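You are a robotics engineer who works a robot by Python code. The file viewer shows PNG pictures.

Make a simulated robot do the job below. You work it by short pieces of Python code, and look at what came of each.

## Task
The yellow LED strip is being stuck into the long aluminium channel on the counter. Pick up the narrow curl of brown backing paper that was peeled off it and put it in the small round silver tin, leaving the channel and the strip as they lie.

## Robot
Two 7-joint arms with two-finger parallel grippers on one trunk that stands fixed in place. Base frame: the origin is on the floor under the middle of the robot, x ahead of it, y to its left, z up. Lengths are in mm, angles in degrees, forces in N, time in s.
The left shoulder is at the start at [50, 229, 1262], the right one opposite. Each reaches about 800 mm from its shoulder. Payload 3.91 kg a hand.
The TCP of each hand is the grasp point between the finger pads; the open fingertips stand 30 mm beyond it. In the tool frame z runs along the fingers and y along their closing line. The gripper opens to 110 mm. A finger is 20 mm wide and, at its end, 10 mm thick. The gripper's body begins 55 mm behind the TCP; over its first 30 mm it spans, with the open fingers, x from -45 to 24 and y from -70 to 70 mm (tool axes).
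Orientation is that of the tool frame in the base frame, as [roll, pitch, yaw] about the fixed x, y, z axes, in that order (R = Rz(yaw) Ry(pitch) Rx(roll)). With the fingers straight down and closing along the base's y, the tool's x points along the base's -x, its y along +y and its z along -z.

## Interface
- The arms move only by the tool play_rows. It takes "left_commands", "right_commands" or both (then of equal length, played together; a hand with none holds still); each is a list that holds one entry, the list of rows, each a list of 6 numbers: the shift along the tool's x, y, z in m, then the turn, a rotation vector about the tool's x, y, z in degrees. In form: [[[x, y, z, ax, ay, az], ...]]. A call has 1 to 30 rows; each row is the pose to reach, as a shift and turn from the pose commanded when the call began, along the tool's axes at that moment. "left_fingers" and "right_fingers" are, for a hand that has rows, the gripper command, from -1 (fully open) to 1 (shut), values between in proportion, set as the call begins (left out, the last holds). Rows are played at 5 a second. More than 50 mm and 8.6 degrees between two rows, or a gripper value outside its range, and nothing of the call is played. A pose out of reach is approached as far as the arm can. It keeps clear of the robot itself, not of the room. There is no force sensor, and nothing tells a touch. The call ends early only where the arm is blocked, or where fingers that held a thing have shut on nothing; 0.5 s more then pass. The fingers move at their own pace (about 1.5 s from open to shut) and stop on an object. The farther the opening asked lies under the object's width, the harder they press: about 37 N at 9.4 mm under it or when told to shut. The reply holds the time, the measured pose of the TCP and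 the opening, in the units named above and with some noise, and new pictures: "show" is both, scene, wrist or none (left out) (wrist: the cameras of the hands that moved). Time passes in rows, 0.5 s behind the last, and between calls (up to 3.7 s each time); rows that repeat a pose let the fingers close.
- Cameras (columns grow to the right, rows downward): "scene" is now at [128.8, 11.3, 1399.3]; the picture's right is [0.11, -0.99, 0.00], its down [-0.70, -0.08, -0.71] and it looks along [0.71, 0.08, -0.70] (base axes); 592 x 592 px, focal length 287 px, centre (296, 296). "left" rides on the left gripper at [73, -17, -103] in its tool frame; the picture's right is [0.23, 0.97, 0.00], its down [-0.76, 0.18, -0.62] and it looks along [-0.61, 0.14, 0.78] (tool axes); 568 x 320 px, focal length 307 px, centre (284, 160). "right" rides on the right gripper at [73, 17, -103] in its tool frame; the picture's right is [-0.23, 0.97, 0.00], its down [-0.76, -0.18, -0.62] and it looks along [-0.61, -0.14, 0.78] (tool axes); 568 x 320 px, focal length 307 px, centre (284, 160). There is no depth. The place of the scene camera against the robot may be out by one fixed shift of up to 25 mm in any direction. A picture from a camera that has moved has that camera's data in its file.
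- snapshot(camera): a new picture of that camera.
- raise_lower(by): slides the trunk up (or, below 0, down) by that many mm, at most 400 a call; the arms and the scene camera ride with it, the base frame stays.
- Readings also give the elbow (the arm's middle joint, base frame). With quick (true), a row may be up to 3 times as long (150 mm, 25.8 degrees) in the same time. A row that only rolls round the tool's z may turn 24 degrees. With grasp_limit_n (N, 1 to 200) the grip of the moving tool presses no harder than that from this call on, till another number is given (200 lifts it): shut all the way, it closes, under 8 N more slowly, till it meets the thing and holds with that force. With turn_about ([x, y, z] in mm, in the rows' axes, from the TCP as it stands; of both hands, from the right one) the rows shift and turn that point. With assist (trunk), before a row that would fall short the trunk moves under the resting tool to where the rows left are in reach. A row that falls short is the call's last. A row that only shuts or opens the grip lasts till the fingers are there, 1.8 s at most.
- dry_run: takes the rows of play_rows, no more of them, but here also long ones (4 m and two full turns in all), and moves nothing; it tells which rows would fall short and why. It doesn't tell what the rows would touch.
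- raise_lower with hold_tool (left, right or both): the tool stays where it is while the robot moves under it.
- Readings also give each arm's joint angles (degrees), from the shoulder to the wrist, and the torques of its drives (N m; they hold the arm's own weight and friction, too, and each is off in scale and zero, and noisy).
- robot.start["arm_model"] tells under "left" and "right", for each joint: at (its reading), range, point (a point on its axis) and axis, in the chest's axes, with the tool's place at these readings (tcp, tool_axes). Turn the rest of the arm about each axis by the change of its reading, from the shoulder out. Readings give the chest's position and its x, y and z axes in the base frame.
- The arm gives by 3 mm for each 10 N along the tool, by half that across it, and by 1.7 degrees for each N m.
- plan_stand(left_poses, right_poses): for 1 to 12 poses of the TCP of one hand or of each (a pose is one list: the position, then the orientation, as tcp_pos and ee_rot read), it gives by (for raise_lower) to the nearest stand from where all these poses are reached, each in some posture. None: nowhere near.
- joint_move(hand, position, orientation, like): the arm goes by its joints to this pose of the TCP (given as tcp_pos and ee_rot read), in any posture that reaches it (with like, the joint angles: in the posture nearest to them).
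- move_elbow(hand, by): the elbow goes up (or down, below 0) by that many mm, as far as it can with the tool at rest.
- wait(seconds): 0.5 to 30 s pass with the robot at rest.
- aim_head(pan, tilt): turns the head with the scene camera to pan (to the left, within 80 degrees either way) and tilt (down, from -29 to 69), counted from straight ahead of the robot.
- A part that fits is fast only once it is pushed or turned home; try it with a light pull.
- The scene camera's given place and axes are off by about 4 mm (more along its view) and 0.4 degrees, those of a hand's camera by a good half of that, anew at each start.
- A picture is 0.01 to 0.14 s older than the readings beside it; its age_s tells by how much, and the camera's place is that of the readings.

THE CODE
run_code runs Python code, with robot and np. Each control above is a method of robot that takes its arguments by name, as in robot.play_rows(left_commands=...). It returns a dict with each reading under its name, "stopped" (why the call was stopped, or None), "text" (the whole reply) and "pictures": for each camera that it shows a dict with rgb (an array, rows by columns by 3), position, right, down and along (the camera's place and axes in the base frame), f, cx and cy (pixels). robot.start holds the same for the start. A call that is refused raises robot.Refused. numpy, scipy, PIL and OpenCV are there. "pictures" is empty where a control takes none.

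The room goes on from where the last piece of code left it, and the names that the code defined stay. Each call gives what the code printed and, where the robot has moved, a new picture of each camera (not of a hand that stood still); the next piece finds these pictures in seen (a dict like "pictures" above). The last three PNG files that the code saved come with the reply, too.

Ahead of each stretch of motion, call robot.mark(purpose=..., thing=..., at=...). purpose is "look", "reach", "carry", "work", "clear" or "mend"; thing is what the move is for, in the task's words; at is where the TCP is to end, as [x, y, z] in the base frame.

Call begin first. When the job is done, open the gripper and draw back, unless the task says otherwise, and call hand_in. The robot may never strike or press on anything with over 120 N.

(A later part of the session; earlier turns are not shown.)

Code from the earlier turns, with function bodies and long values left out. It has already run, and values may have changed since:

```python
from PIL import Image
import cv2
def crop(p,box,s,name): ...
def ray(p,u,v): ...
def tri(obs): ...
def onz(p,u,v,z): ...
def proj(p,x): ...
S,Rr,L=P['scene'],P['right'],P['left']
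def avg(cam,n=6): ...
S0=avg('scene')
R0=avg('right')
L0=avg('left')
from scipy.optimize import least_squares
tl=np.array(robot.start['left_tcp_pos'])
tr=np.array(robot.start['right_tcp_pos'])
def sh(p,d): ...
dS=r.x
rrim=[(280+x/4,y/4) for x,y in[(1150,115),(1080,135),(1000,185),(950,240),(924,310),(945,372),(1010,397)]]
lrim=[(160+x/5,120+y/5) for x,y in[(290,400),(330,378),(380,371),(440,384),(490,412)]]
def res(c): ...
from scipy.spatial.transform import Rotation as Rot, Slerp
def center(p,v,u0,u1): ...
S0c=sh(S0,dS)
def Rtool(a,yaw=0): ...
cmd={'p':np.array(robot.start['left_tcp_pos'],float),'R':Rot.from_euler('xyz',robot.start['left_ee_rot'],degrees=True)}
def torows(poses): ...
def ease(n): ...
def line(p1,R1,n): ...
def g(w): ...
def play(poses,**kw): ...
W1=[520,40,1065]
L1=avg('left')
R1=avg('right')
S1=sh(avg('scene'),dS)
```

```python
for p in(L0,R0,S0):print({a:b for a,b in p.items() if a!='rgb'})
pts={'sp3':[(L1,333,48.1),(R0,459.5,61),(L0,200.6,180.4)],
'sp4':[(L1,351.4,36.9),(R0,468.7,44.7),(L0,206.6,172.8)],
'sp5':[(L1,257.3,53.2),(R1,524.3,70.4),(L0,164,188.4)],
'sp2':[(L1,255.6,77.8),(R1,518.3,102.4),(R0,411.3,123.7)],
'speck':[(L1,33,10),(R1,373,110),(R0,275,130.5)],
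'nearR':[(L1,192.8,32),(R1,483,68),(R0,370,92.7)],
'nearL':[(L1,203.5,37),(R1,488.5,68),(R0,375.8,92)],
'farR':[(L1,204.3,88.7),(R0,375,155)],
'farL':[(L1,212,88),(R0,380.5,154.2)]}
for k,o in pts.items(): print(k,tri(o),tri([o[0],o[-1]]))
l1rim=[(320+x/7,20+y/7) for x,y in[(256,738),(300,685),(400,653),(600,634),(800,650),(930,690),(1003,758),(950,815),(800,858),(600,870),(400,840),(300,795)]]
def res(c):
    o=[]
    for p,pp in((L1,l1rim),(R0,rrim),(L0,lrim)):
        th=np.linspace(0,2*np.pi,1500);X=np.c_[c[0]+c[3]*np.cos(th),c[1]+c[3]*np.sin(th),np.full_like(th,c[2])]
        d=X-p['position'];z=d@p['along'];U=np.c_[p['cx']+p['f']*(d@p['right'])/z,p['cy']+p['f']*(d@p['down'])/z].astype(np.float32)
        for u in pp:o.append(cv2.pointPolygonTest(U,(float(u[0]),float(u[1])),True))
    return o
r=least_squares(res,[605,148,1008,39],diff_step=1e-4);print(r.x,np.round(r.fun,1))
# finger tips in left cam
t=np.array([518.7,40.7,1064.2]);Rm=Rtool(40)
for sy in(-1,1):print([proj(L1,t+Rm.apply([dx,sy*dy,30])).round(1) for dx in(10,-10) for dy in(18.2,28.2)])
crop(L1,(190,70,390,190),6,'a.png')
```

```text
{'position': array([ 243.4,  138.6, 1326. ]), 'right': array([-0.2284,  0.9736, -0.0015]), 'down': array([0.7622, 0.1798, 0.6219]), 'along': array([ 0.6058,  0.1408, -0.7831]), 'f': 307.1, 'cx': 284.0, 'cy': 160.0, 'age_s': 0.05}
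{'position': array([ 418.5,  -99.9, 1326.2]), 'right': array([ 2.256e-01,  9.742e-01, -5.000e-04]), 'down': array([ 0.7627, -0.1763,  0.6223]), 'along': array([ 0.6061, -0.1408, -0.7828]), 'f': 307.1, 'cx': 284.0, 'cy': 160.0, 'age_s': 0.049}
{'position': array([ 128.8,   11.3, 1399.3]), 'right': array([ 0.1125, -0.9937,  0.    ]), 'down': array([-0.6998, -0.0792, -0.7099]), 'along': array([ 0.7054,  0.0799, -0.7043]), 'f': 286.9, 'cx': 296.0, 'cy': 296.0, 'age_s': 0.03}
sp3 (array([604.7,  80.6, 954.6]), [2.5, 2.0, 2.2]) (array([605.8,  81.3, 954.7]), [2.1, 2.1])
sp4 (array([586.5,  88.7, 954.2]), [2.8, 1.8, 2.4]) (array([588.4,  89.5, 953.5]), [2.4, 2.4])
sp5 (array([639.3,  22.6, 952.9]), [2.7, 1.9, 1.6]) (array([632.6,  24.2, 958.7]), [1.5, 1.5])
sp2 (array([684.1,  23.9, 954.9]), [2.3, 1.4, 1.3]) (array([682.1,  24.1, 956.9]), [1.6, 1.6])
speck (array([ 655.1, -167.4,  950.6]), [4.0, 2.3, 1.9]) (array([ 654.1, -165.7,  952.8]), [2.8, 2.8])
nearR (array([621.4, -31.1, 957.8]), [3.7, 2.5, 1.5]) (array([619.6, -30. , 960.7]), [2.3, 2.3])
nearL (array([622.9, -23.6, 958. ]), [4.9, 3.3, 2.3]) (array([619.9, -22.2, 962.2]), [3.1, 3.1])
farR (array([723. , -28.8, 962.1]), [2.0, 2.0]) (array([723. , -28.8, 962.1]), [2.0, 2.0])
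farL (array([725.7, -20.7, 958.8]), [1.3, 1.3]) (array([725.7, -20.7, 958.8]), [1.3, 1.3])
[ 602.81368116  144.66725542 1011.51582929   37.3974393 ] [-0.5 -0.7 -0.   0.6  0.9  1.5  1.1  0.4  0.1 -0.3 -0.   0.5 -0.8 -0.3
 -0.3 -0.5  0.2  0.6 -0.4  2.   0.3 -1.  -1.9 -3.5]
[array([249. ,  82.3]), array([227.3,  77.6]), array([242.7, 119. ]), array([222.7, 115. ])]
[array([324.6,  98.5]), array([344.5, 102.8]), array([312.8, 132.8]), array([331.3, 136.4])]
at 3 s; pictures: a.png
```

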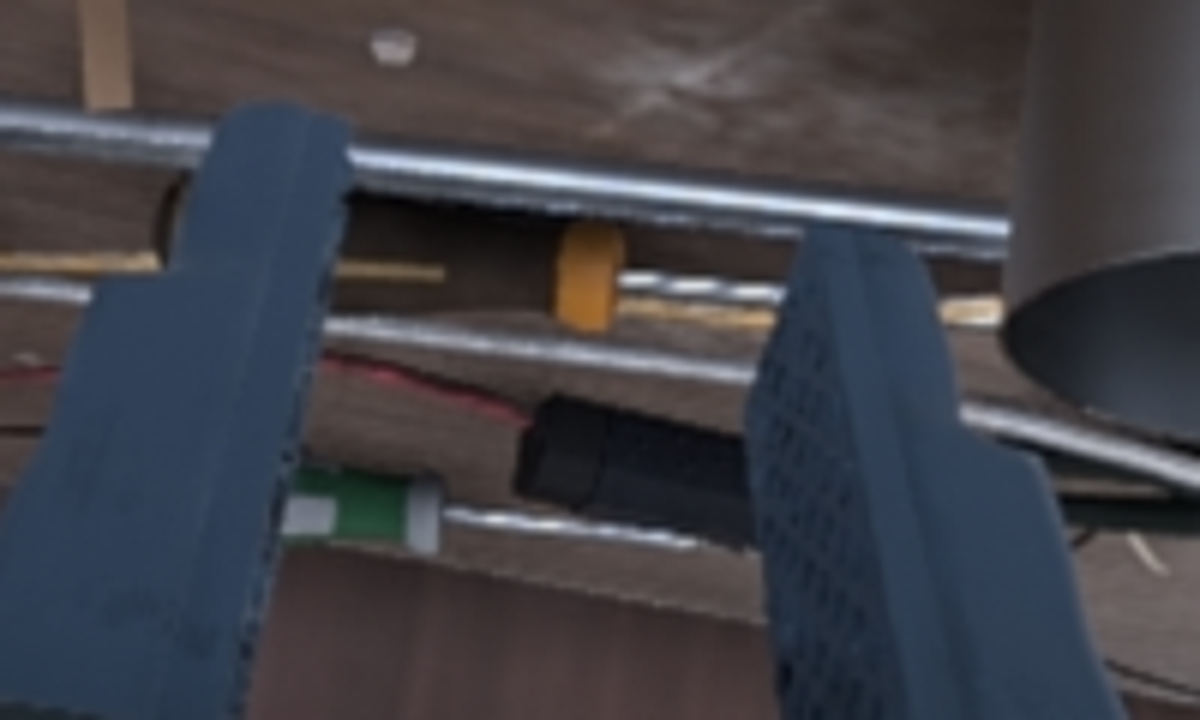

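```python
W2=[612,-26,1000]
robot.mark(purpose='reach',thing='curl of brown backing paper',at=W2)
r2=play(line(W2,Rtool(40),7))
L2=avg('left');R2=avg('right')
crop(L2,(170,0,410,160),5,'a.png')
crop(R2,(408,0,568,130),6,'b.png')
print(L2['position'],R2['position'])
```

```text
time: 4.7
left_tcp_pos: [610.3, -26.5, 998.6]
left_ee_rot: [179.8, 39.8, -180.0]
left_gripper_width: 36.4
left_joint angles: [82.6, 4.4, -101.4, 70.3, 46.3, -64.9, 81.1]
left_joint torques: [12.76, 0.06, 5.73, 0.17, -0.69, 0.32, -0.05]
left_elbow: [357.4, 234.7, 1217.1]
right_tcp_pos: [493.1, -258.0, 1224.1]
right_ee_rot: [179.9, 0.1, 179.9]
right_gripper_width: 109.9
right_joint angles: [111.6, 46.2, -93.6, 87.4, -75.5, 102.6, -137.7]
right_joint torques: [17.64, -2.49, 8.14, -0.23, 0.1, 0.23, 0.01]
right_elbow: [263.1, -437.3, 1345.3]
left joints allow a turn about the tool's z of: [270.0, -140.0]
trunk travel left (down, up): [-482.0, 21.0]
chest position: [-0.3, 0.3, 1260.5]
chest axes: [[1.0, 0.0, 0.0], [0.0, 1.0, 0.0001], [0.0, -0.0001, 1.0]]
head pan, tilt: [6.5, 44.8]
[ 490.6  -44.2 1032.5] [ 418.4 -241.2 1329.2]
at 5 s; pictures: scene, left, a.png, b.png
```

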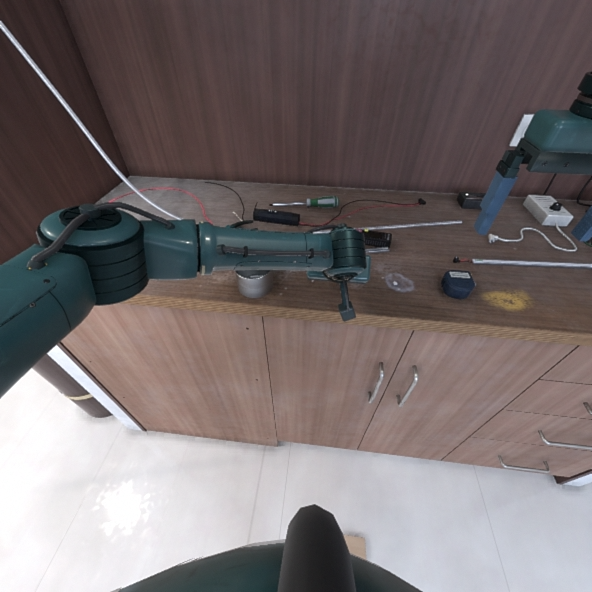

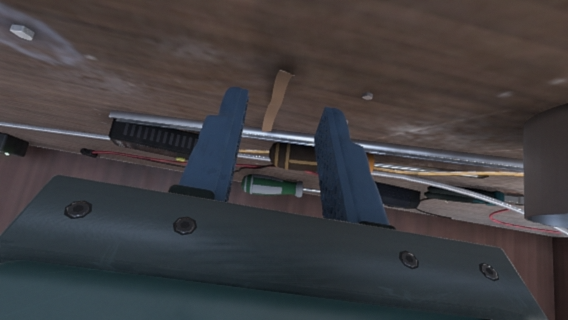

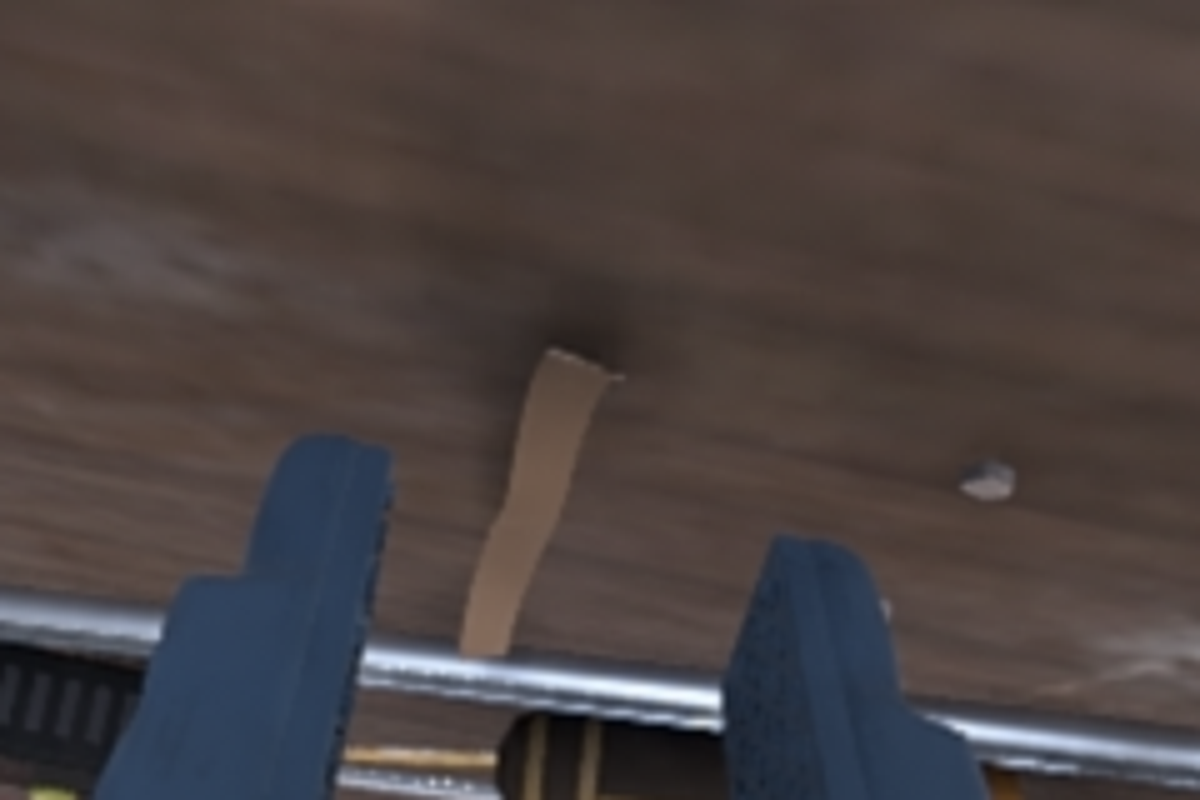

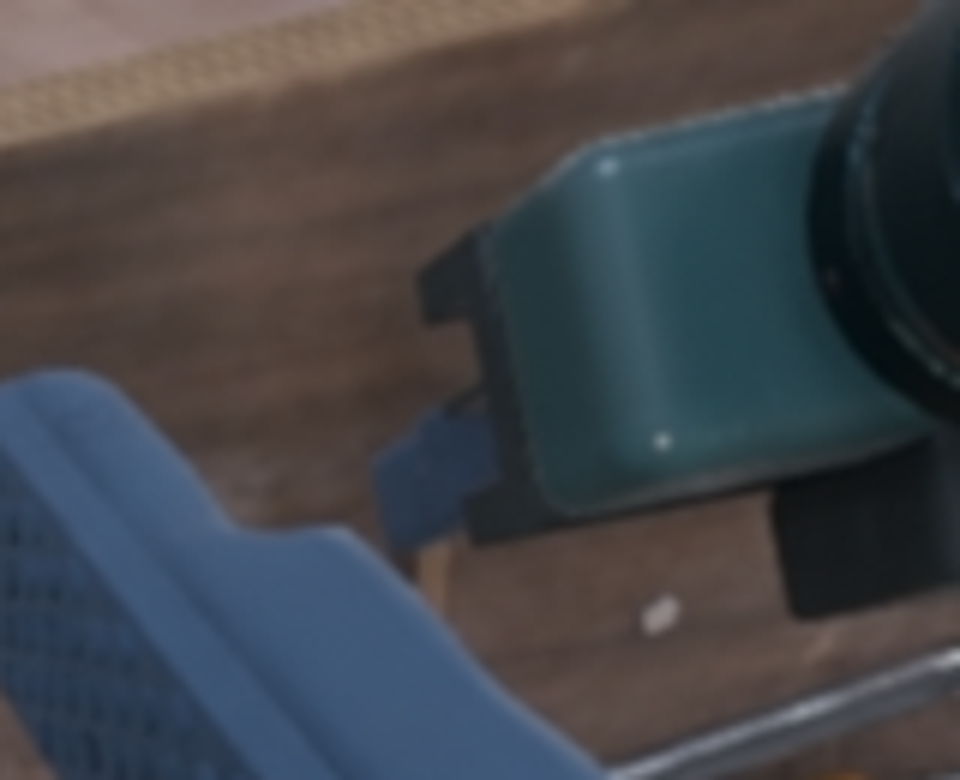

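```python
views={'L0':(L0,'L'),'L1':(L1,'L'),'L2':(L2,'L'),'R0':(R0,'R'),'R1':(R1,'R'),'S0':(S0,'S')}
ob={'sp3':{'L1':(333,48.1),'R0':(459.5,61),'L0':(200.6,180.4),'L2':(504,95),'S0':(285.8,288.6)},
'sp4':{'L1':(351.4,36.9),'R0':(468.7,44.7),'L0':(206.6,172.8),'L2':(557,81.5),'S0':(281,294.2)},
'sp5':{'L1':(257.3,53.2),'R1':(524.3,70.4),'L0':(164,188.4),'L2':(367.8,96.3),'S0':(312.9,280.7)},
'sp2':{'L1':(255.6,77.8),'R1':(518.3,102.4),'R0':(411.3,123.7),'S0':(313.2,268)},
'speck':{'L1':(33,10),'R1':(373,110),'R0':(275,130.5),'L2':(22,32),'S0':(395,283.2)},
'sp6':{'L1':(77.5,28.5),'L2':(90.5,57.5),'R0':(295.4,136),'S0':(382.5,278.2)},
'nearR':{'L1':(192.8,32),'R1':(483,68),'R0':(370,92.7),'L2':(280,69.6)},
'nearL':{'L1':(203.5,37),'R1':(488.5,68),'R0':(375.8,92),'L2':(294,75.4)},
'farR':{'L1':(204.3,88.7),'R0':(375,155),'L2':(262,131.2)},
'farL':{'L1':(212,88),'R0':(380.5,154.2),'L2':(271.6,131.2)}}
for k,o in ob.items():
    if 'L2' in o: print(k,tri([(L1,*o['L1']),(L2,*o['L2'])]))
names=list(ob);vn=list(views)
X0=np.array([tri([(views[v][0],*u) for v,u in ob[k].items() if v!='S0'])[0] for k in names])
def cam(v,x):
    p,c=views[v];i='LRS'.index(c);m=x[6*i:6*i+6];n=x[18+6*vn.index(v):24+6*vn.index(v)]
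    return corr(p,m+n)
def corr(p,m):
    M=np.c_[p['right'],p['down'],p['along']];q=dict(p);q['position']=p['position']+M@m[:3];M=M@Rot.from_rotvec(m[3:],degrees=True).as_matrix();q['right'],q['down'],q['along']=M.T;return q
nc=18+6*len(vn)
sig=np.r_[[1.7,1.7,2.5,.2,.2,.2]*2,[14,14,14,.35,.35,.35],[.5,.5,.5,.08,.08,.08]*len(vn)]
def res(x):
    X=x[nc:].reshape(-1,3);o=[x[:nc]/sig]
    for k,Xk in zip(names,X):
        for v,u in ob[k].items():o.append((proj(cam(v,x),Xk)-u)/.6)
    z=[X[names.index(k)][2] for k in('sp3','sp4','sp6')];o.append(np.diff(z)/.2)
    return np.concatenate(o)
ba=least_squares(res,np.r_[np.zeros(nc),X0.ravel()],loss='soft_l1')
print(ba.x[:18].reshape(3,6).round(2),ba.cost);C=np.sqrt(np.diag(np.linalg.inv(ba.jac.T@ba.jac)))
for k,X,c in zip(names,ba.x[nc:].reshape(-1,3),C[nc:].reshape(-1,3)):print(k,X.round(1),c.round(1))
print(ba.x[18:nc].reshape(-1,6).round(2))
t=np.array(r2['left_tcp_pos']);Rm=Rot.from_euler('xyz',r2['left_ee_rot'],degrees=True)
for sy in(-1,1):print([proj(corr(L2,ba.x[:6]),t+Rm.apply([dx,sy*18.2,30])).round(1) for dx in(10,-10)])
```

```text
sp3 (array([617.5,  82.8, 949.7]), [0.6, 0.6])
sp4 (array([597.8,  90.9, 949.7]), [0.4, 0.4])
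sp5 (array([649.8,  22.9, 950.4]), [0.5, 0.5])
speck (array([ 638.6, -152.1,  962.9]), [0.7, 0.7])
sp6 (array([ 676.8, -140.6,  950.8]), [1.1, 1.1])
nearR (array([636. , -31.8, 953.2]), [0.8, 0.8])
nearL (array([640.5, -23.6, 952.4]), [0.6, 0.6])
farR (array([739.7, -29.8, 956.7]), [0.3, 0.3])
farL (array([738.8, -21.6, 954.9]), [0.9, 0.9])
[[ 0.73 -1.06 -7.1  -0.08 -0.06 -0.19]
 [-0.1   1.81 -0.93 -0.05 -0.04  0.08]
 [ 7.61 -5.63  3.24  0.04  0.04 -0.09]] 15.213783112161316
sp3 [608.5  80.7 951.2] [2.3 1.8 2. ]
sp4 [589.1  88.8 951.2] [2.2 1.8 2. ]
sp5 [640.1  21.6 952.5] [2.5 1.7 2.1]
sp2 [687.3  23.9 953.2] [2.7 1.8 2.3]
speck [ 654.3 -169.5  952.5] [2.5 1.8 2. ]
sp6 [ 671.4 -142.4  951.2] [2.8 1.9 2. ]
nearR [623.  -32.3 957.3] [2.4 1.7 2. ]
nearL [624.9 -24.6 957.7] [2.6 1.7 2.1]
farR [728.  -30.3 959.1] [3.  1.8 2.2]
farL [729.8 -22.2 956.6] [3.1 1.8 2.2]
[[-0.01  0.09  0.   -0.02 -0.   -0.01]
 [-0.51  0.05 -0.25  0.   -0.04 -0.03]
 [ 0.79 -0.24  0.13  0.    0.03  0.01]
 [-0.14  0.19  0.02 -0.03 -0.03  0.01]
 [ 0.13 -0.07 -0.05  0.02  0.02 -0.  ]
 [ 0.01 -0.01  0.    0.    0.   -0.  ]]
[array([253.7,  84.5]), array([247.2, 119.5])]
[array([326.1, 100.4]), array([314.5, 133.1])]
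at 5 s; pictures: none, as the robot has not moved
```

```python
def tiles(items,name,h=20,s=8,cols=4):
    ims=[]
    for p,(u,v) in items:
        im=np.array(Image.fromarray(p['rgb']).crop((u-h,v-h,u+h,v+h)).resize((2*h*s,2*h*s),Image.BICUBIC));im=np.clip(im*1.7,0,255).astype(np.uint8)
        ims.append(im)
    while len(ims)%cols:ims.append(0*ims[0])
    Image.fromarray(np.vstack([np.hstack(ims[i:i+cols]) for i in range(0,len(ims),cols)])).save(name)
tiles([(L0,(78,209)),(L0,(185,226)),(L0,(409,259)),(L0,(489,271)),(R0,(59,270)),(R0,(143,259)),(R0,(384,224)),(R0,(501,207))],'a.png')
tiles([(L0,(165,90)),(L0,(390,138)),(R0,(175,132)),(R0,(408,85)),(L2,(245,108)),(L2,(320,122))],'b.png',h=25,cols=3)
```

```text
at 5 s; pictures: a.png, b.png
```

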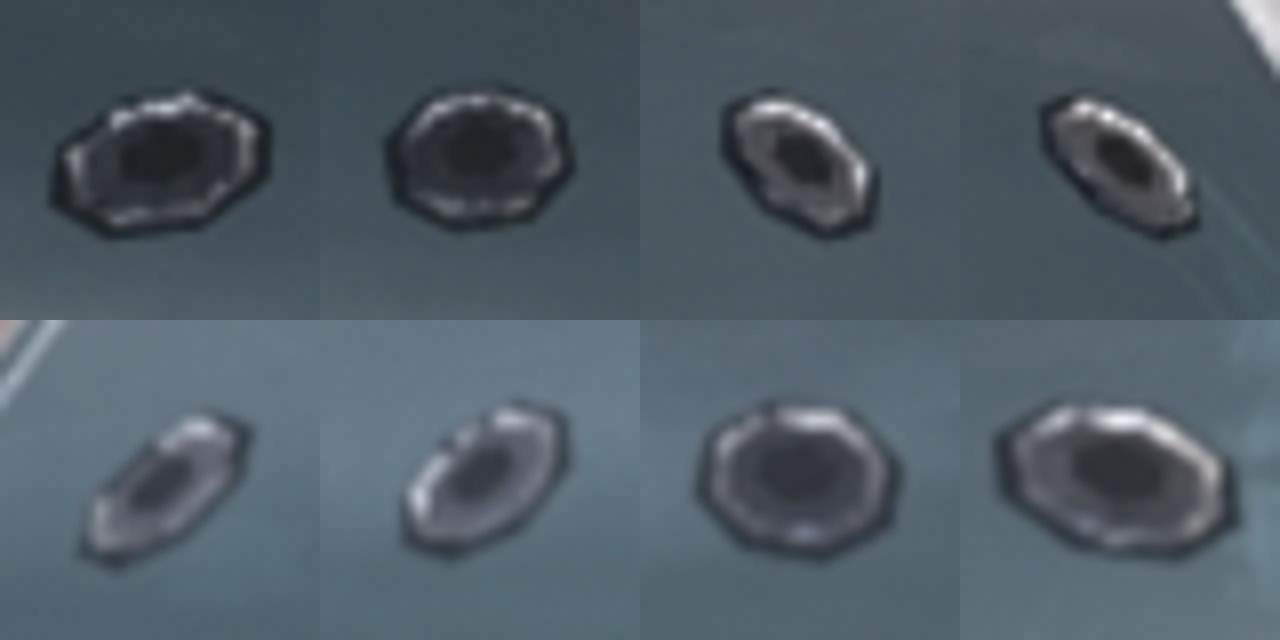

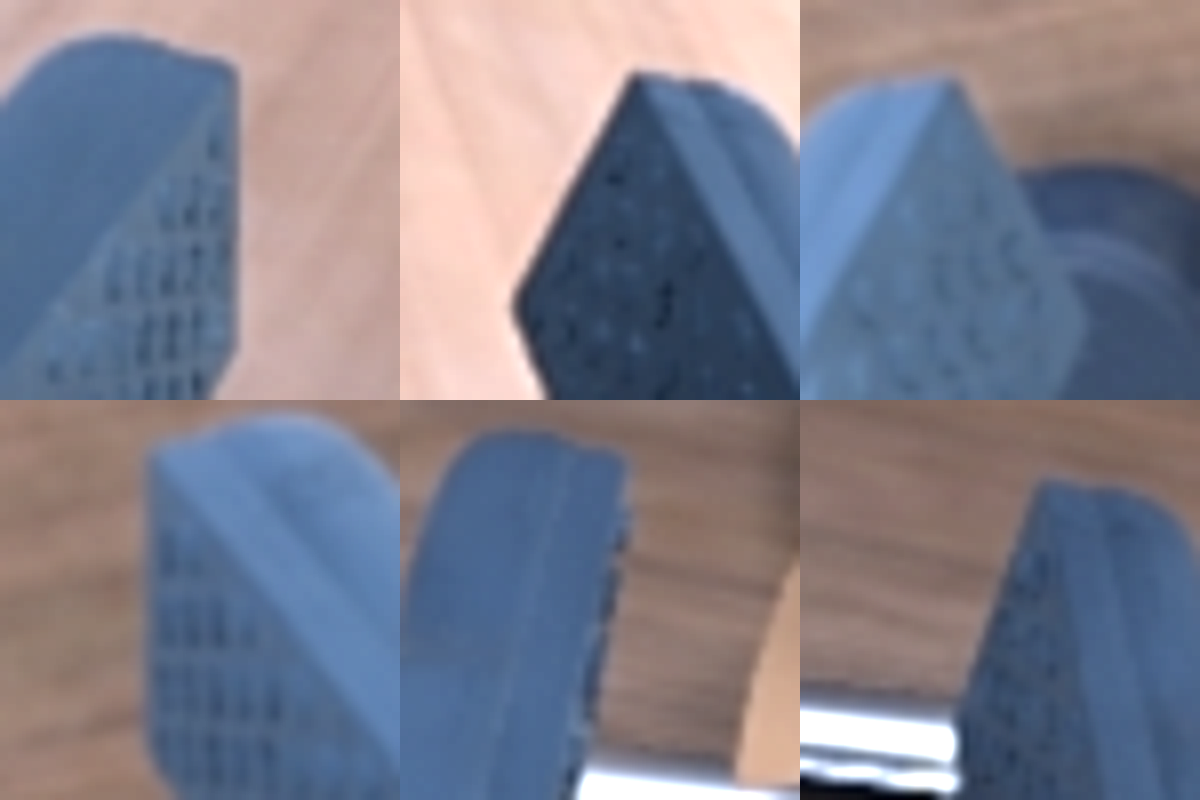

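```python
def toolcam(p,t,rot):
    Rm=Rot.from_euler('xyz',rot,degrees=True).inv();q=dict(p);q['position']=Rm.apply(p['position']-np.array(t))
    for k in('right','down','along'):q[k]=Rm.apply(p[k])
    return q
TL=toolcam(L,tl,robot.start['left_ee_rot']);TR=toolcam(Rr,tr,robot.start['right_ee_rot'])
TL2=toolcam(L2,r2['left_tcp_pos'],r2['left_ee_rot']);TR2=toolcam(R2,r2['right_tcp_pos'],r2['right_ee_rot'])
TL1=toolcam(L1,[518.7,40.7,1064.2],[-180,40,180])
for q in(TL,TL1,TL2,TR,TR2):print(q['position'].round(1),q['along'].round(4),q['right'].round(4))
print(seen['left']['position'],seen['scene']['position'],S1['position']-dS)
```

```text
[  72.4  -16.2 -101.9] [-0.6049  0.1387  0.7842] [0.225  0.9744 0.0011]
[  71.9  -16.  -102.9] [-0.6055  0.14    0.7834] [2.257e-01 9.742e-01 2.000e-04]
[  70.3  -17.3 -102.7] [-0.6078  0.1389  0.7819] [0.2268 0.974  0.0033]
[  73.2   18.1 -102.4] [-0.605  -0.1411  0.7836] [-0.2239  0.9746  0.0026]
[  74.5   16.9 -105.2] [-0.6058 -0.1429  0.7827] [-0.2263  0.9741  0.0028]
[ 490.6  -44.2 1032.5] [ 128.8   11.2 1398.6] [ 128.8   11.3 1399.8]
at 5 s; pictures: none, as the robot has not moved
```

```python
def nom(sy):
    al=np.array([-.6055,-sy*.1402,.7834]);ri=np.array([-sy*.2256,.9742,0]);return dict(position=np.array([73.,sy*17,-103]),along=al,right=ri,down=np.cross(al,ri),f=307.1,cx=284,cy=160)
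NL,NR=nom(-1),nom(1)
scr={'L':[(78.2,208.7),(185,225.3),(409.5,258.9),(489.5,271.1)],'R':[(59.3,270.5),(143.4,258.4),(383.8,223),(501.3,206)]}
fin={'L':[(-54.95,1,(169.7,73)),(-54.95,-1,(169.7,109)),(54.95,1,(394.3,121.8)),(54.95,-1,(379,151)),(-18.2,1,(248.7,90)),(18.2,1,(324.8,106.8)),(18.2,-1,(314.2,137.5))],
'R':[(-54.95,1,(169.5,116.5)),(-54.95,-1,(186,147)),(54.95,1,(401.3,66)),(54.95,-1,(401.2,103.5))]}
sig=np.r_[[1.7,1.7,3.5,.2,.2,.2]*2,[14,14,14,.35,.35,.35],[1,1,1,.1,.1,.1]*len(vn)]
def res2(y):
    x=y[:-7];xs,y1,y2,zs,w,e,zt=y[-7:];o=[res(x)]
    for c,N,m in(('L',NL,x[:6]),('R',NR,x[6:12])):
        q=corr(N,m)
        for yy,u in zip((-y1,-y2,y2,y1),scr[c]):o.append((proj(q,[xs,yy,zs])-u)/.5)
        for yy,sx,u in fin[c]:o.append((proj(q,[sx*w,yy+np.sign(yy)*e,zt])-u)/.6)
    o.append([(zt-30)/3,e/.5])
    return np.concatenate(o)
b2=least_squares(res2,np.r_[ba.x,22,48,25,-62,9,0,30],loss='soft_l1')
print(b2.x[:18].reshape(3,6).round(2),b2.cost,b2.x[-7:].round(2));C=np.sqrt(np.diag(np.linalg.inv(b2.jac.T@b2.jac)));print(C[-7:].round(1))
for k,X,c in zip(names,b2.x[nc:-7].reshape(-1,3),C[nc:-7].reshape(-1,3)):print(k,X.round(1),c.round(1))
print(b2.x[18:nc].reshape(-1,6).round(2))
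mL=b2.x[:6];mR=b2.x[6:12];mS=b2.x[12:18]
# fingertip's low corner in the same frame
q=cam('L2',b2.x);n=corr(NL,mL);Mq=np.c_[q['right'],q['down'],q['along']];Mn=np.c_[n['right'],n['down'],n['along']]
for pt in([0,0,0],[b2.x[-3],0,b2.x[-1]]):print(q['position']+Mq@Mn.T@(np.array(pt)-n['position']))
```

```text
[[ 1.23 -0.02 -5.43  0.01 -0.23 -0.33]
 [ 0.54  1.32 -0.56 -0.16 -0.19  0.15]
 [ 8.1  -6.44  3.91  0.04  0.04 -0.09]] 17.684448564931166 [ 22.91  46.28  25.39 -65.79   9.52   0.77  27.7 ]
[0.6 0.5 0.3 1.4 0.1 0.3 1.4]
sp3 [609.8  80.3 951.2] [1.4 1.  1.7]
sp4 [590.5  88.4 951.2] [1.3 1.  1.6]
sp5 [641.2  21.2 952.6] [1.7 0.9 1.8]
sp2 [688.5  23.4 953.3] [1.9 1.  2. ]
speck [ 655.  -169.7  953.1] [1.5 1.  1.7]
sp6 [ 672.9 -143.   951.2] [1.7 1.  1.7]
nearR [624.  -32.5 957.5] [1.5 0.7 1.7]
nearL [625.9 -24.8 957.9] [1.8 0.8 1.8]
farR [729.3 -30.9 959.1] [2.3 0.9 1.9]
farL [731.2 -22.7 956.6] [2.5 0.9 1.9]
[[ 0.01  0.35  0.03 -0.03  0.   -0.01]
 [-0.81 -0.36 -0.4   0.02 -0.   -0.01]
 [ 0.55 -0.73 -0.25  0.01 -0.01  0.03]
 [-0.08  0.73 -0.05 -0.04 -0.    0.01]
 [ 0.63  0.03 -0.17  0.01  0.03  0.01]
 [ 0.04 -0.03  0.02  0.    0.   -0.01]]
[612.22148539 -26.67283566 999.71559225]
[622.722072   -26.65150773 972.37110953]
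at 5 s; pictures: none, as the robot has not moved
```

```python
G=[630,-28,981]
robot.mark(purpose='reach',thing='curl of brown backing paper',at=G)
r3=play(line(G,Rtool(40),4),show='wrist')
crop(r3['pictures']['left'],(170,20,410,180),5,'a.png')
r4=play([(np.array(G,float),Rtool(40))],left_fingers=1,grasp_limit_n=10)
L3=avg('left')
crop(L3,(170,20,410,180),5,'b.png')
```

```text
time: 6.0
left_tcp_pos: [629.0, -26.6, 981.8]
left_ee_rot: [179.9, 39.9, 179.9]
left_gripper_width: 36.4
left_joint angles: [80.3, 1.9, -101.4, 62.7, 46.1, -61.0, 78.1]
left_joint torques: [12.53, -1.76, 5.42, -0.38, -0.6, 0.26, -0.08]
left_elbow: [355.7, 220.7, 1203.8]
right_tcp_pos: [493.0, -257.9, 1224.0]
right_ee_rot: [179.9, 0.1, 179.9]
right_gripper_width: 109.9
right_joint angles: [111.6, 46.2, -93.6, 87.4, -75.5, 102.6, -137.7]
right_joint torques: [18.18, -2.63, 8.36, -0.69, 0.01, 0.25, 0.04]
right_elbow: [263.1, -437.3, 1345.3]
left joints allow a turn about the tool's z of: [260.0, -140.0]
trunk travel left (down, up): [-482.0, 21.0]
chest position: [-0.3, 0.4, 1260.5]
chest axes: [[1.0, 0.0, 0.0], [0.0, 1.0, 0.0], [0.0, 0.0, 1.0]]
head pan, tilt: [6.5, 44.8]
time: 8.3
left_tcp_pos: [630.0, -27.8, 981.1]
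left_ee_rot: [179.9, 39.9, 179.9]
left_gripper_width: 0.2
left_joint angles: [80.2, 1.8, -101.4, 62.7, 46.0, -61.0, 78.1]
left_joint torques: [13.04, -0.95, 5.29, -0.12, -0.57, 0.21, -0.09]
left_elbow: [351.6, 219.5, 1204.9]
right_tcp_pos: [493.0, -257.9, 1224.0]
right_ee_rot: [179.9, 0.1, 179.9]
right_gripper_width: 109.9
right_joint angles: [111.6, 46.2, -93.6, 87.4, -75.5, 102.6, -137.7]
right_joint torques: [18.29, -2.08, 8.26, -0.41, 0.09, 0.23, 0.06]
right_elbow: [263.1, -437.3, 1345.3]
left joints allow a turn about the tool's z of: [260.0, -140.0]
trunk travel left (down, up): [-482.0, 21.0]
chest position: [-0.3, 0.4, 1260.4]
chest axes: [[1.0, 0.0, 0.0], [0.0, 1.0, 0.0], [0.0, 0.0, 1.0]]
head pan, tilt: [6.5, 44.8]
at 8 s; pictures: scene, left, a.png, b.png
```

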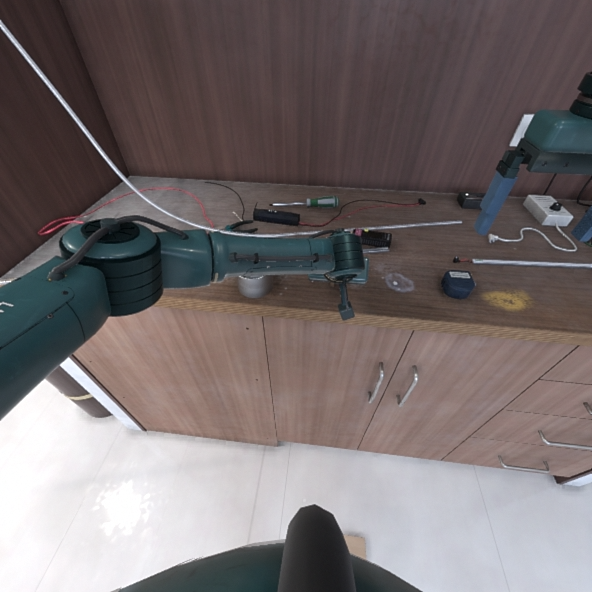

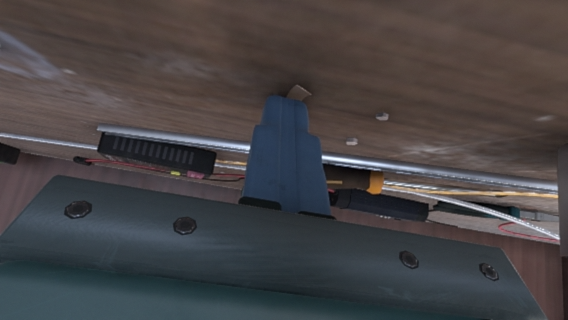

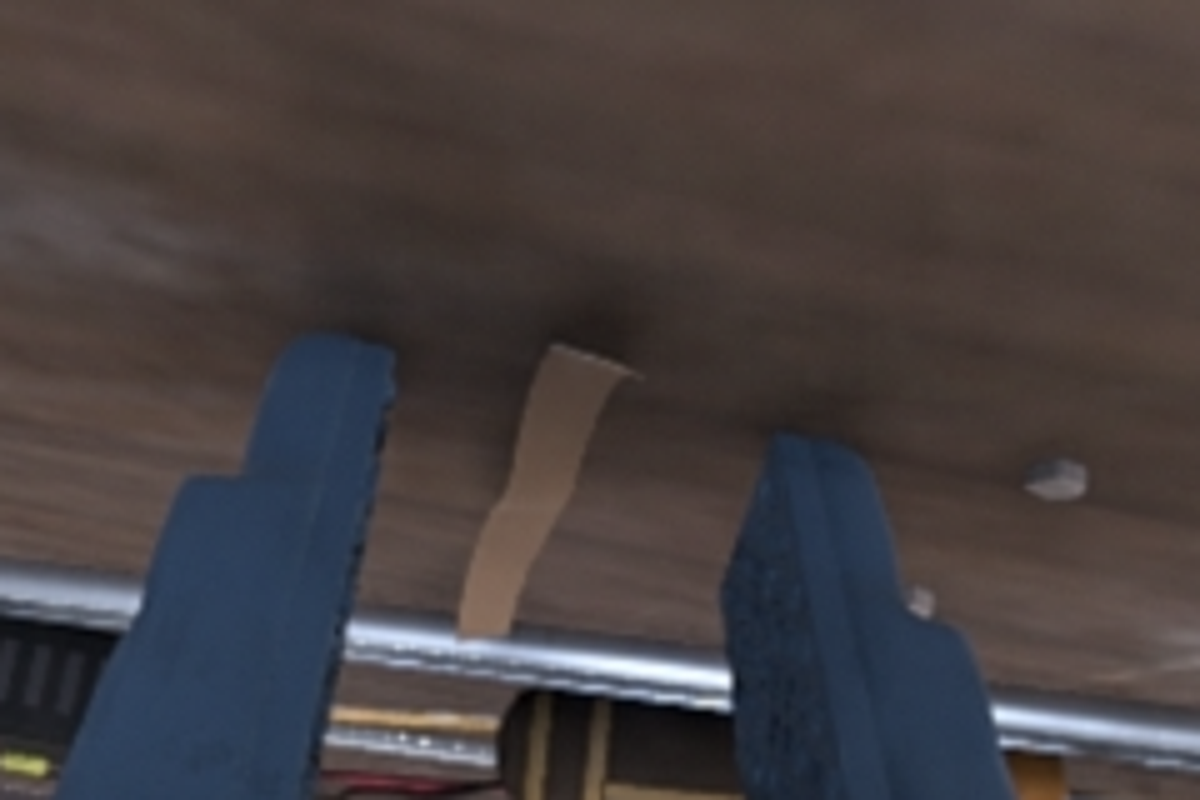

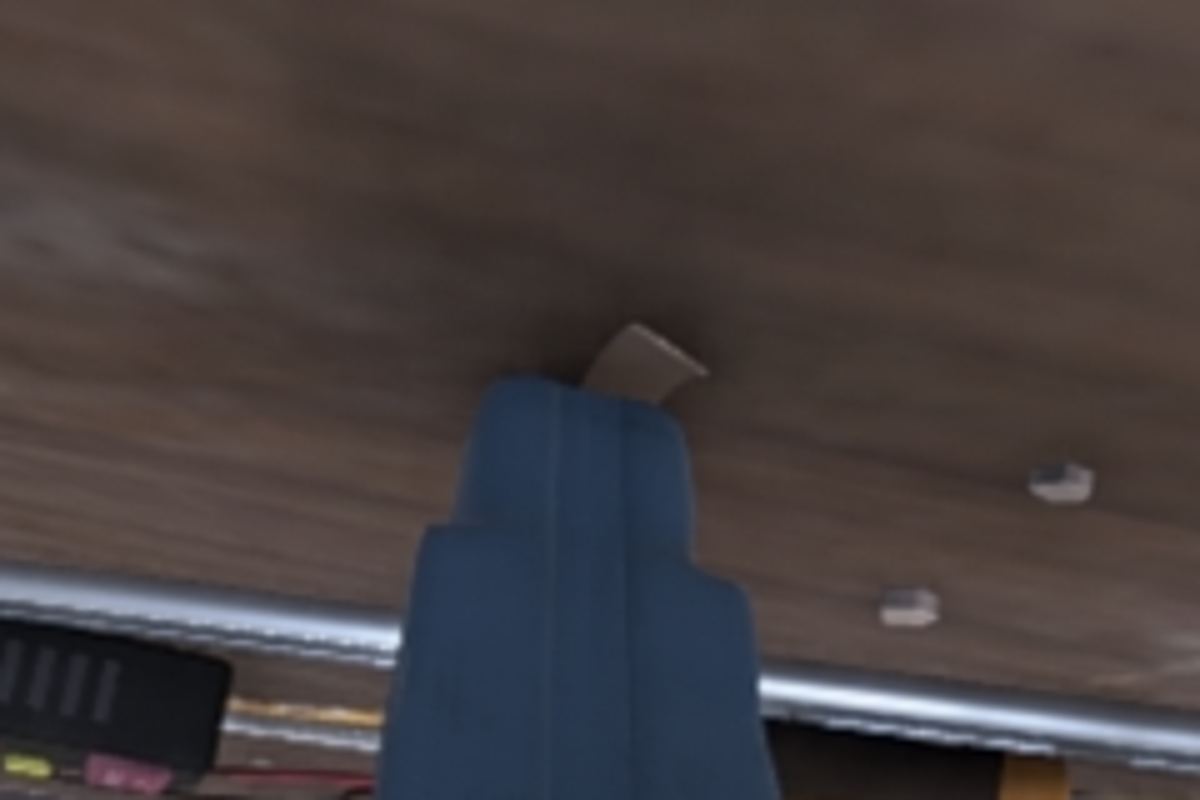

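```python
R3=avg('right')
crop(R3,(440,40,568,130),8,'a.png')
im=np.array(Image.fromarray(L3['rgb']).crop((240,60,340,130)).resize((1200,840),Image.BICUBIC));Image.fromarray(np.clip(im*2.0,0,255).astype(np.uint8)).save('b.png')
La=corr(r3['pictures']['left'],mL);Lb=corr(L3,mL)
print(La['position'],Lb['position'])
c=lambda v:cam(v,b2.x)
for k,u in(('nearR',(280.4,88.6)),('nearL',(298.2,95.4)),('farR',(261.6,147.6)),('farL',(272.4,147.4)),('sp5',(381.4,116))):
    print(k,tri([(La,*u)]+[(c(v),*w) for v,w in ob[k].items()]))
print(tri([(Lb,382.4,116.6)]+[(c(v),*w) for v,w in ob['sp5'].items()]))
print(tri([(Lb,351.8,141.6)]+[(c(v),*w) for v,w in ob['sp2'].items()]))
```

```text
[ 502.63119476  -45.07692744 1013.85234506] [ 502.43143982  -45.57530264 1013.65264283]
nearR (array([624. , -32.8, 957.3]), [1.2, 0.4, 0.2, 0.5, 0.4])
nearL (array([625.6, -25. , 957.6]), [0.6, 1.5, 1.1, 0.9, 0.5])
farR (array([729.7, -31. , 958.7]), [0.7, 0.9, 0.3, 0.5])
farL (array([731.7, -22.8, 956.1]), [0.4, 0.6, 0.3, 0.4])
sp5 (array([641.8,  21.1, 952.4]), [0.9, 0.2, 0.6, 0.3, 0.5, 0.6])
(array([641.8,  21.1, 952.4]), [0.9, 0.2, 0.6, 0.3, 0.5, 0.6])
(array([688.9,  23.6, 952.8]), [0.7, 0.3, 0.8, 0.5, 0.2])
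at 8 s; pictures: a.png, b.png
```

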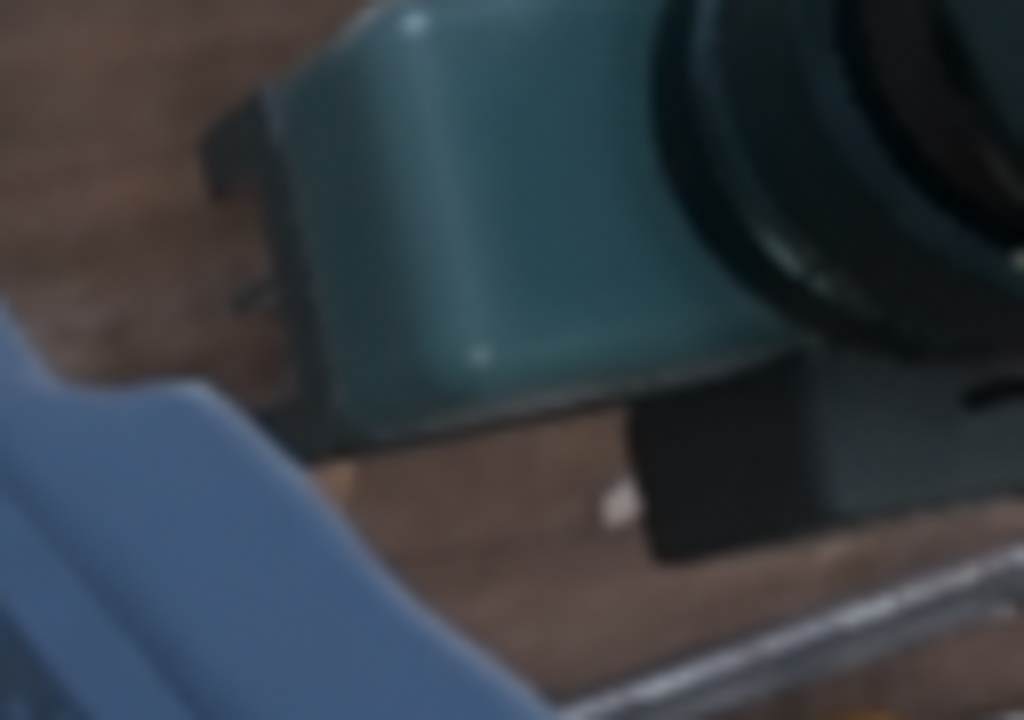

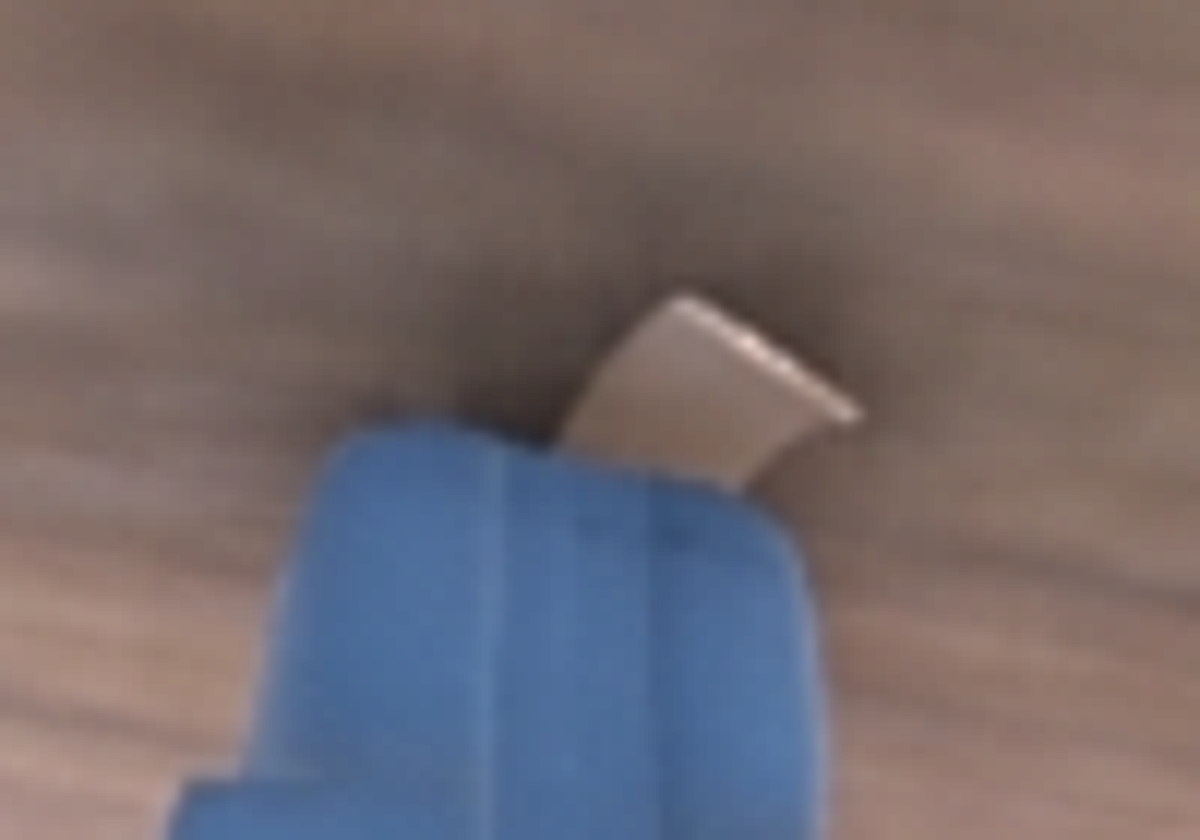

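```python
from scipy.ndimage import gaussian_filter1d
from scipy.interpolate import CubicSpline
def edges(p,rows,guess,hw):
    out=[]
    im=p['rgb'].astype(float);s=im[...,0]+.5*im[...,1]
    for v in rows:
        ul=np.interp(v,guess[0],guess[1]);ur=np.interp(v,guess[0],guess[2])
        gr=np.diff(s[v]);e=[]
        for u0,sg in((ul,1),(ur,-1)):
            a=int(round(u0))-1-hw;w=sg*gr[a:a+2*hw+1];i=a+np.argmax(w);ww=np.clip(sg*gr[i-1:i+2],0,None);e.append(1+(ww*np.arange(i-1,i+2)).sum()/ww.sum())
        out.append((v+.5,*e))
    return np.array(out)
E={'L1':(c('L1'),edges(L1,range(39,86),([39,50,62,75,87],[194.3,197.7,202,203.5,204],[204,207.3,210,211.2,212]),2)),
'L2':(c('L2'),edges(L2,range(78,128),([78,90,100,110,120,128],[276,273,271,266.6,263.4,262.2],[291,286,283,278.6,273.6,272]),2)),
'La':(La,edges(La,range(98,144),([98,108,118,126,136,144],[276.4,274,271,266.4,263,262],[293,287.4,284.4,279.6,274.6,273]),2)),
'R0':(c('R0'),edges(R0,range(95,152),([95,110,122,135,150],[370,371,372.5,372.7,374.3],[375.8,376.7,378.3,378.4,380.2]),1)),
'R1':(c('R1'),edges(R1,range(71,96),([71,80,90,96],[481.7,479.3,478.3,477.9],[487.5,485,483.7,483]),1))}
ends={'L1':[(192.8,32),(203.5,37),(204.3,88.7),(212,88)],'L2':[(280,69.6),(294,75.4),(262,131.2),(271.6,131.2)],'La':[(280.4,88.6),(298.2,95.4),(261.6,147.6),(272.4,147.4)],'R0':[(370,92.7),(375.8,92),(375,155),(380.5,154.2)],'R1':[(483,68),(488.5,68)]}
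K=9;sk=np.linspace(0,1,K);ss=np.linspace(0,1,120)
def projN(p,X):
    d=X-p['position'];z=d@p['along'];return np.c_[p['cx']+p['f']*(d@p['right'])/z,p['cy']+p['f']*(d@p['down'])/z]
def ribbon(x):
    y,z,tw=[CubicSpline(sk,x[i*K:(i+1)*K])(ss) for i in range(3)];x0,x1,w=x[3*K:3*K+3]
    Cn=np.c_[x0+(x1-x0)*ss,y,z];T=np.gradient(Cn,axis=0);T/=np.linalg.norm(T,axis=1)[:,None]
    N=np.c_[0*tw,np.cos(tw),np.sin(tw)];N-=T*(N*T).sum(1)[:,None];N/=np.linalg.norm(N,axis=1)[:,None]
    return Cn-N*w/2,Cn+N*w/2
def rr(x):
    A,B=ribbon(x);o=[];off=x[3*K+3:].reshape(-1,2)
    for (k,(p,e)),of in zip(E.items(),off):
        UA,UB=projN(p,A)+of,projN(p,B)+of
        for U,col in((UA,1),(UB,2)):
            o.append((np.interp(e[:,0],np.maximum.accumulate(U[:,1]),U[:,0])-e[:,col])/.5)
        for U,u in zip((UA[0],UB[0],UA[-1],UB[-1]),ends[k]):o.append((U-u)/.6)
    o.append(off.ravel()/1.0);o.append(np.diff(x[K:2*K],2)/5);o.append(np.diff(x[2*K:3*K],2)/.5)
    return np.concatenate(o)
f=least_squares(rr,np.r_[[-28]*K,[957]*K,[0]*K,625,730,8,[0]*10],loss='soft_l1',x_scale='jac');A,B=ribbon(f.x)
print(f.cost,f.x[3*K:].round(1));print(np.c_[A,B][::6].round(1))
```

```text
35.034337653140184 [ 6.269e+02  7.320e+02  8.300e+00 -1.000e-01  5.000e-01  1.100e+00
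  5.000e-01  3.000e-01 -5.000e-01  7.000e-01 -8.000e-01  1.300e+00
 -1.200e+00]
[[626.6 -33.3 955.9 627.3 -25.2 957.1]
 [632.2 -33.5 954.7 632.3 -25.2 954.5]
 [637.7 -33.5 953.8 637.4 -25.3 952.6]
 [643.  -33.4 953.1 642.7 -25.3 951.4]
 [648.3 -33.3 952.7 647.9 -25.3 950.6]
 [653.6 -33.1 952.6 653.2 -25.1 950.2]
 [658.9 -32.7 952.8 658.5 -24.9 950.1]
 [664.2 -32.4 953.1 663.8 -24.7 950.1]
 [669.5 -32.1 953.2 669.1 -24.4 950.2]
 [674.8 -31.9 953.1 674.4 -24.  950.4]
 [680.1 -31.8 952.5 679.8 -23.8 950.5]
 [685.2 -31.9 951.6 685.2 -23.7 950.3]
 [690.5 -32.  950.6 690.6 -23.7 950.1]
 [695.8 -32.1 950.  695.8 -23.8 950.1]
 [701.1 -32.1 949.9 701.1 -23.8 950.2]
 [706.4 -32.2 950.2 706.4 -23.9 950.4]
 [711.7 -32.2 950.8 711.7 -23.9 950.6]
 [717.  -32.2 951.7 717.  -24.  951. ]
 [722.2 -32.1 953.2 722.4 -23.9 952. ]
 [727.5 -31.8 955.4 727.7 -23.7 953.7]]
at 8 s; pictures: none, as the robot has not moved
```

```python
G=np.array([625,-24,977.5])
robot.mark(purpose='mend',thing='curl of brown backing paper',at=G.tolist())
R40=Rtool(40)
r5=play([(np.array(p,float),R40) for p in([630,-28,983],[629.5,-27.5,984],[628,-26,984],[626.5,-24.7,982.5],[625.3,-24,979.5],G)],left_fingers=g(32))
L4=avg('left')
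im=np.array(Image.fromarray(L4['rgb']).crop((210,50,410,170)).resize((1200,720),Image.BICUBIC));Image.fromarray(np.clip(im*1.7,0,255).astype(np.uint8)).save('b.png')
print(L4['position'])
```

```text
time: 9.7
left_tcp_pos: [625.5, -23.8, 979.9]
left_ee_rot: [180.0, 40.1, 180.0]
left_gripper_width: 32.0
left_joint angles: [80.0, 3.1, -101.4, 64.8, 44.9, -61.5, 79.2]
left_joint torques: [10.8, -0.52, 4.11, 0.58, -0.04, 0.24, 0.02]
left_elbow: [355.3, 225.0, 1203.4]
right_tcp_pos: [492.6, -257.9, 1224.3]
right_ee_rot: [179.9, 0.1, 179.9]
right_gripper_width: 109.9
right_joint angles: [111.6, 46.2, -93.6, 87.4, -75.5, 102.6, -137.7]
right_joint torques: [18.01, -2.67, 8.14, -0.39, 0.02, 0.2, 0.01]
right_elbow: [263.1, -437.3, 1345.3]
left joints allow a turn about the tool's z of: [270.0, -140.0]
trunk travel left (down, up): [-482.0, 21.0]
chest position: [-0.7, 0.5, 1260.5]
chest axes: [[1.0, 0.0, 0.0004], [0.0, 1.0, -0.0001], [-0.0004, 0.0001, 1.0]]
head pan, tilt: [6.5, 44.8]
[ 502.9  -41.8 1010. ]
at 10 s; pictures: scene, left, b.png
```

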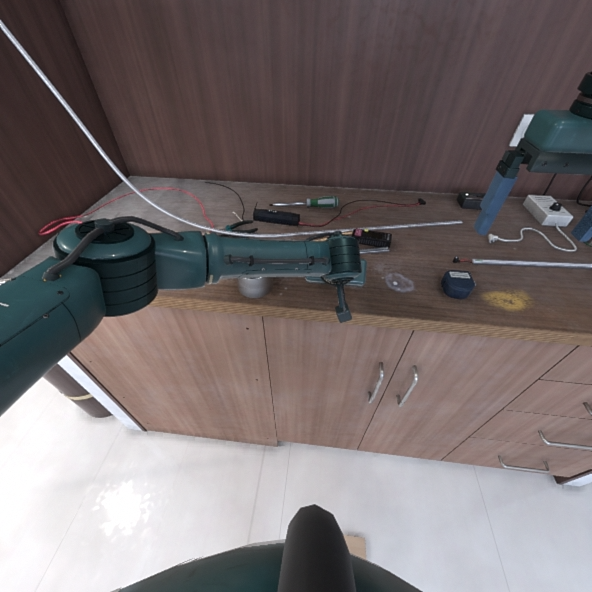

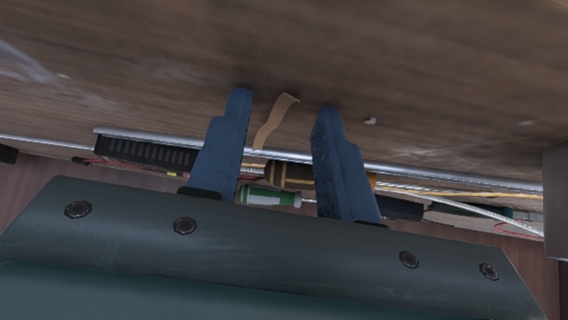

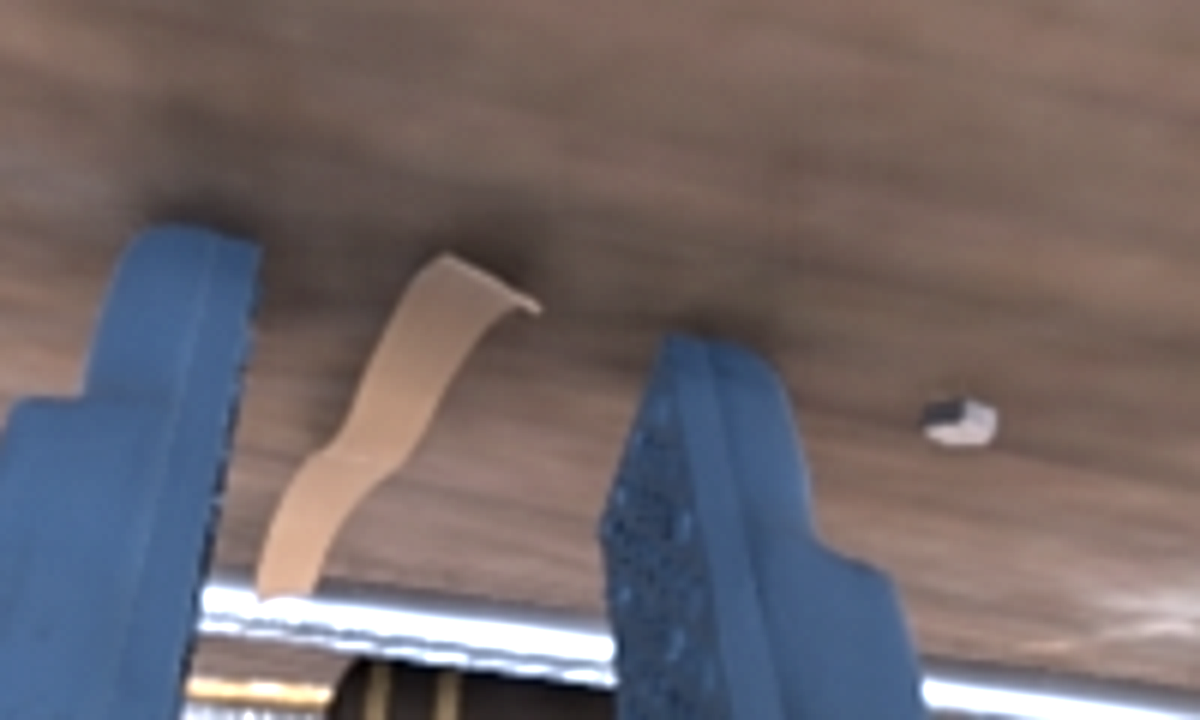

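```python
robot.mark(purpose='reach',thing='curl of brown backing paper',at=G.tolist())
r6=play([(G,R40)],left_fingers=1,grasp_limit_n=7)
L5=avg('left')
def big(p,box,name,s=6,k=1.7):
    im=Image.fromarray(p['rgb']).crop(box);im=np.array(im.resize((im.width*s,im.height*s),Image.BICUBIC));Image.fromarray(np.clip(im*k,0,255).astype(np.uint8)).save(name)
big(L5,(210,50,410,170),'b.png')
print(robot.snapshot(camera='left').get('left_gripper_width'))
```

```text
time: 12.3
left_tcp_pos: [622.7, -22.2, 979.0]
left_ee_rot: [-179.9, 40.3, 180.0]
left_gripper_width: 0.4
left_joint angles: [79.9, 3.3, -101.4, 65.4, 44.5, -61.6, 79.5]
left_joint torques: [10.16, -1.53, 4.04, -0.06, 0.15, 0.45, -0.07]
left_elbow: [354.7, 227.6, 1202.8]
right_tcp_pos: [490.8, -257.7, 1224.3]
right_ee_rot: [179.9, 0.1, 179.9]
right_gripper_width: 109.9
right_joint angles: [111.6, 46.2, -93.6, 87.4, -75.5, 102.6, -137.7]
right_joint torques: [18.1, -2.82, 8.45, -0.67, 0.07, 0.2, 0.03]
right_elbow: [263.7, -437.9, 1344.8]
left joints allow a turn about the tool's z of: [270.0, -140.0]
trunk travel left (down, up): [-482.0, 21.0]
chest position: [-0.7, -0.5, 1262.8]
chest axes: [[1.0, 0.0, 0.0006], [0.0, 1.0, -0.0001], [-0.0006, 0.0001, 1.0]]
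head pan, tilt: [6.5, 44.8]
None
at 14 s; pictures: scene, left, b.png
```

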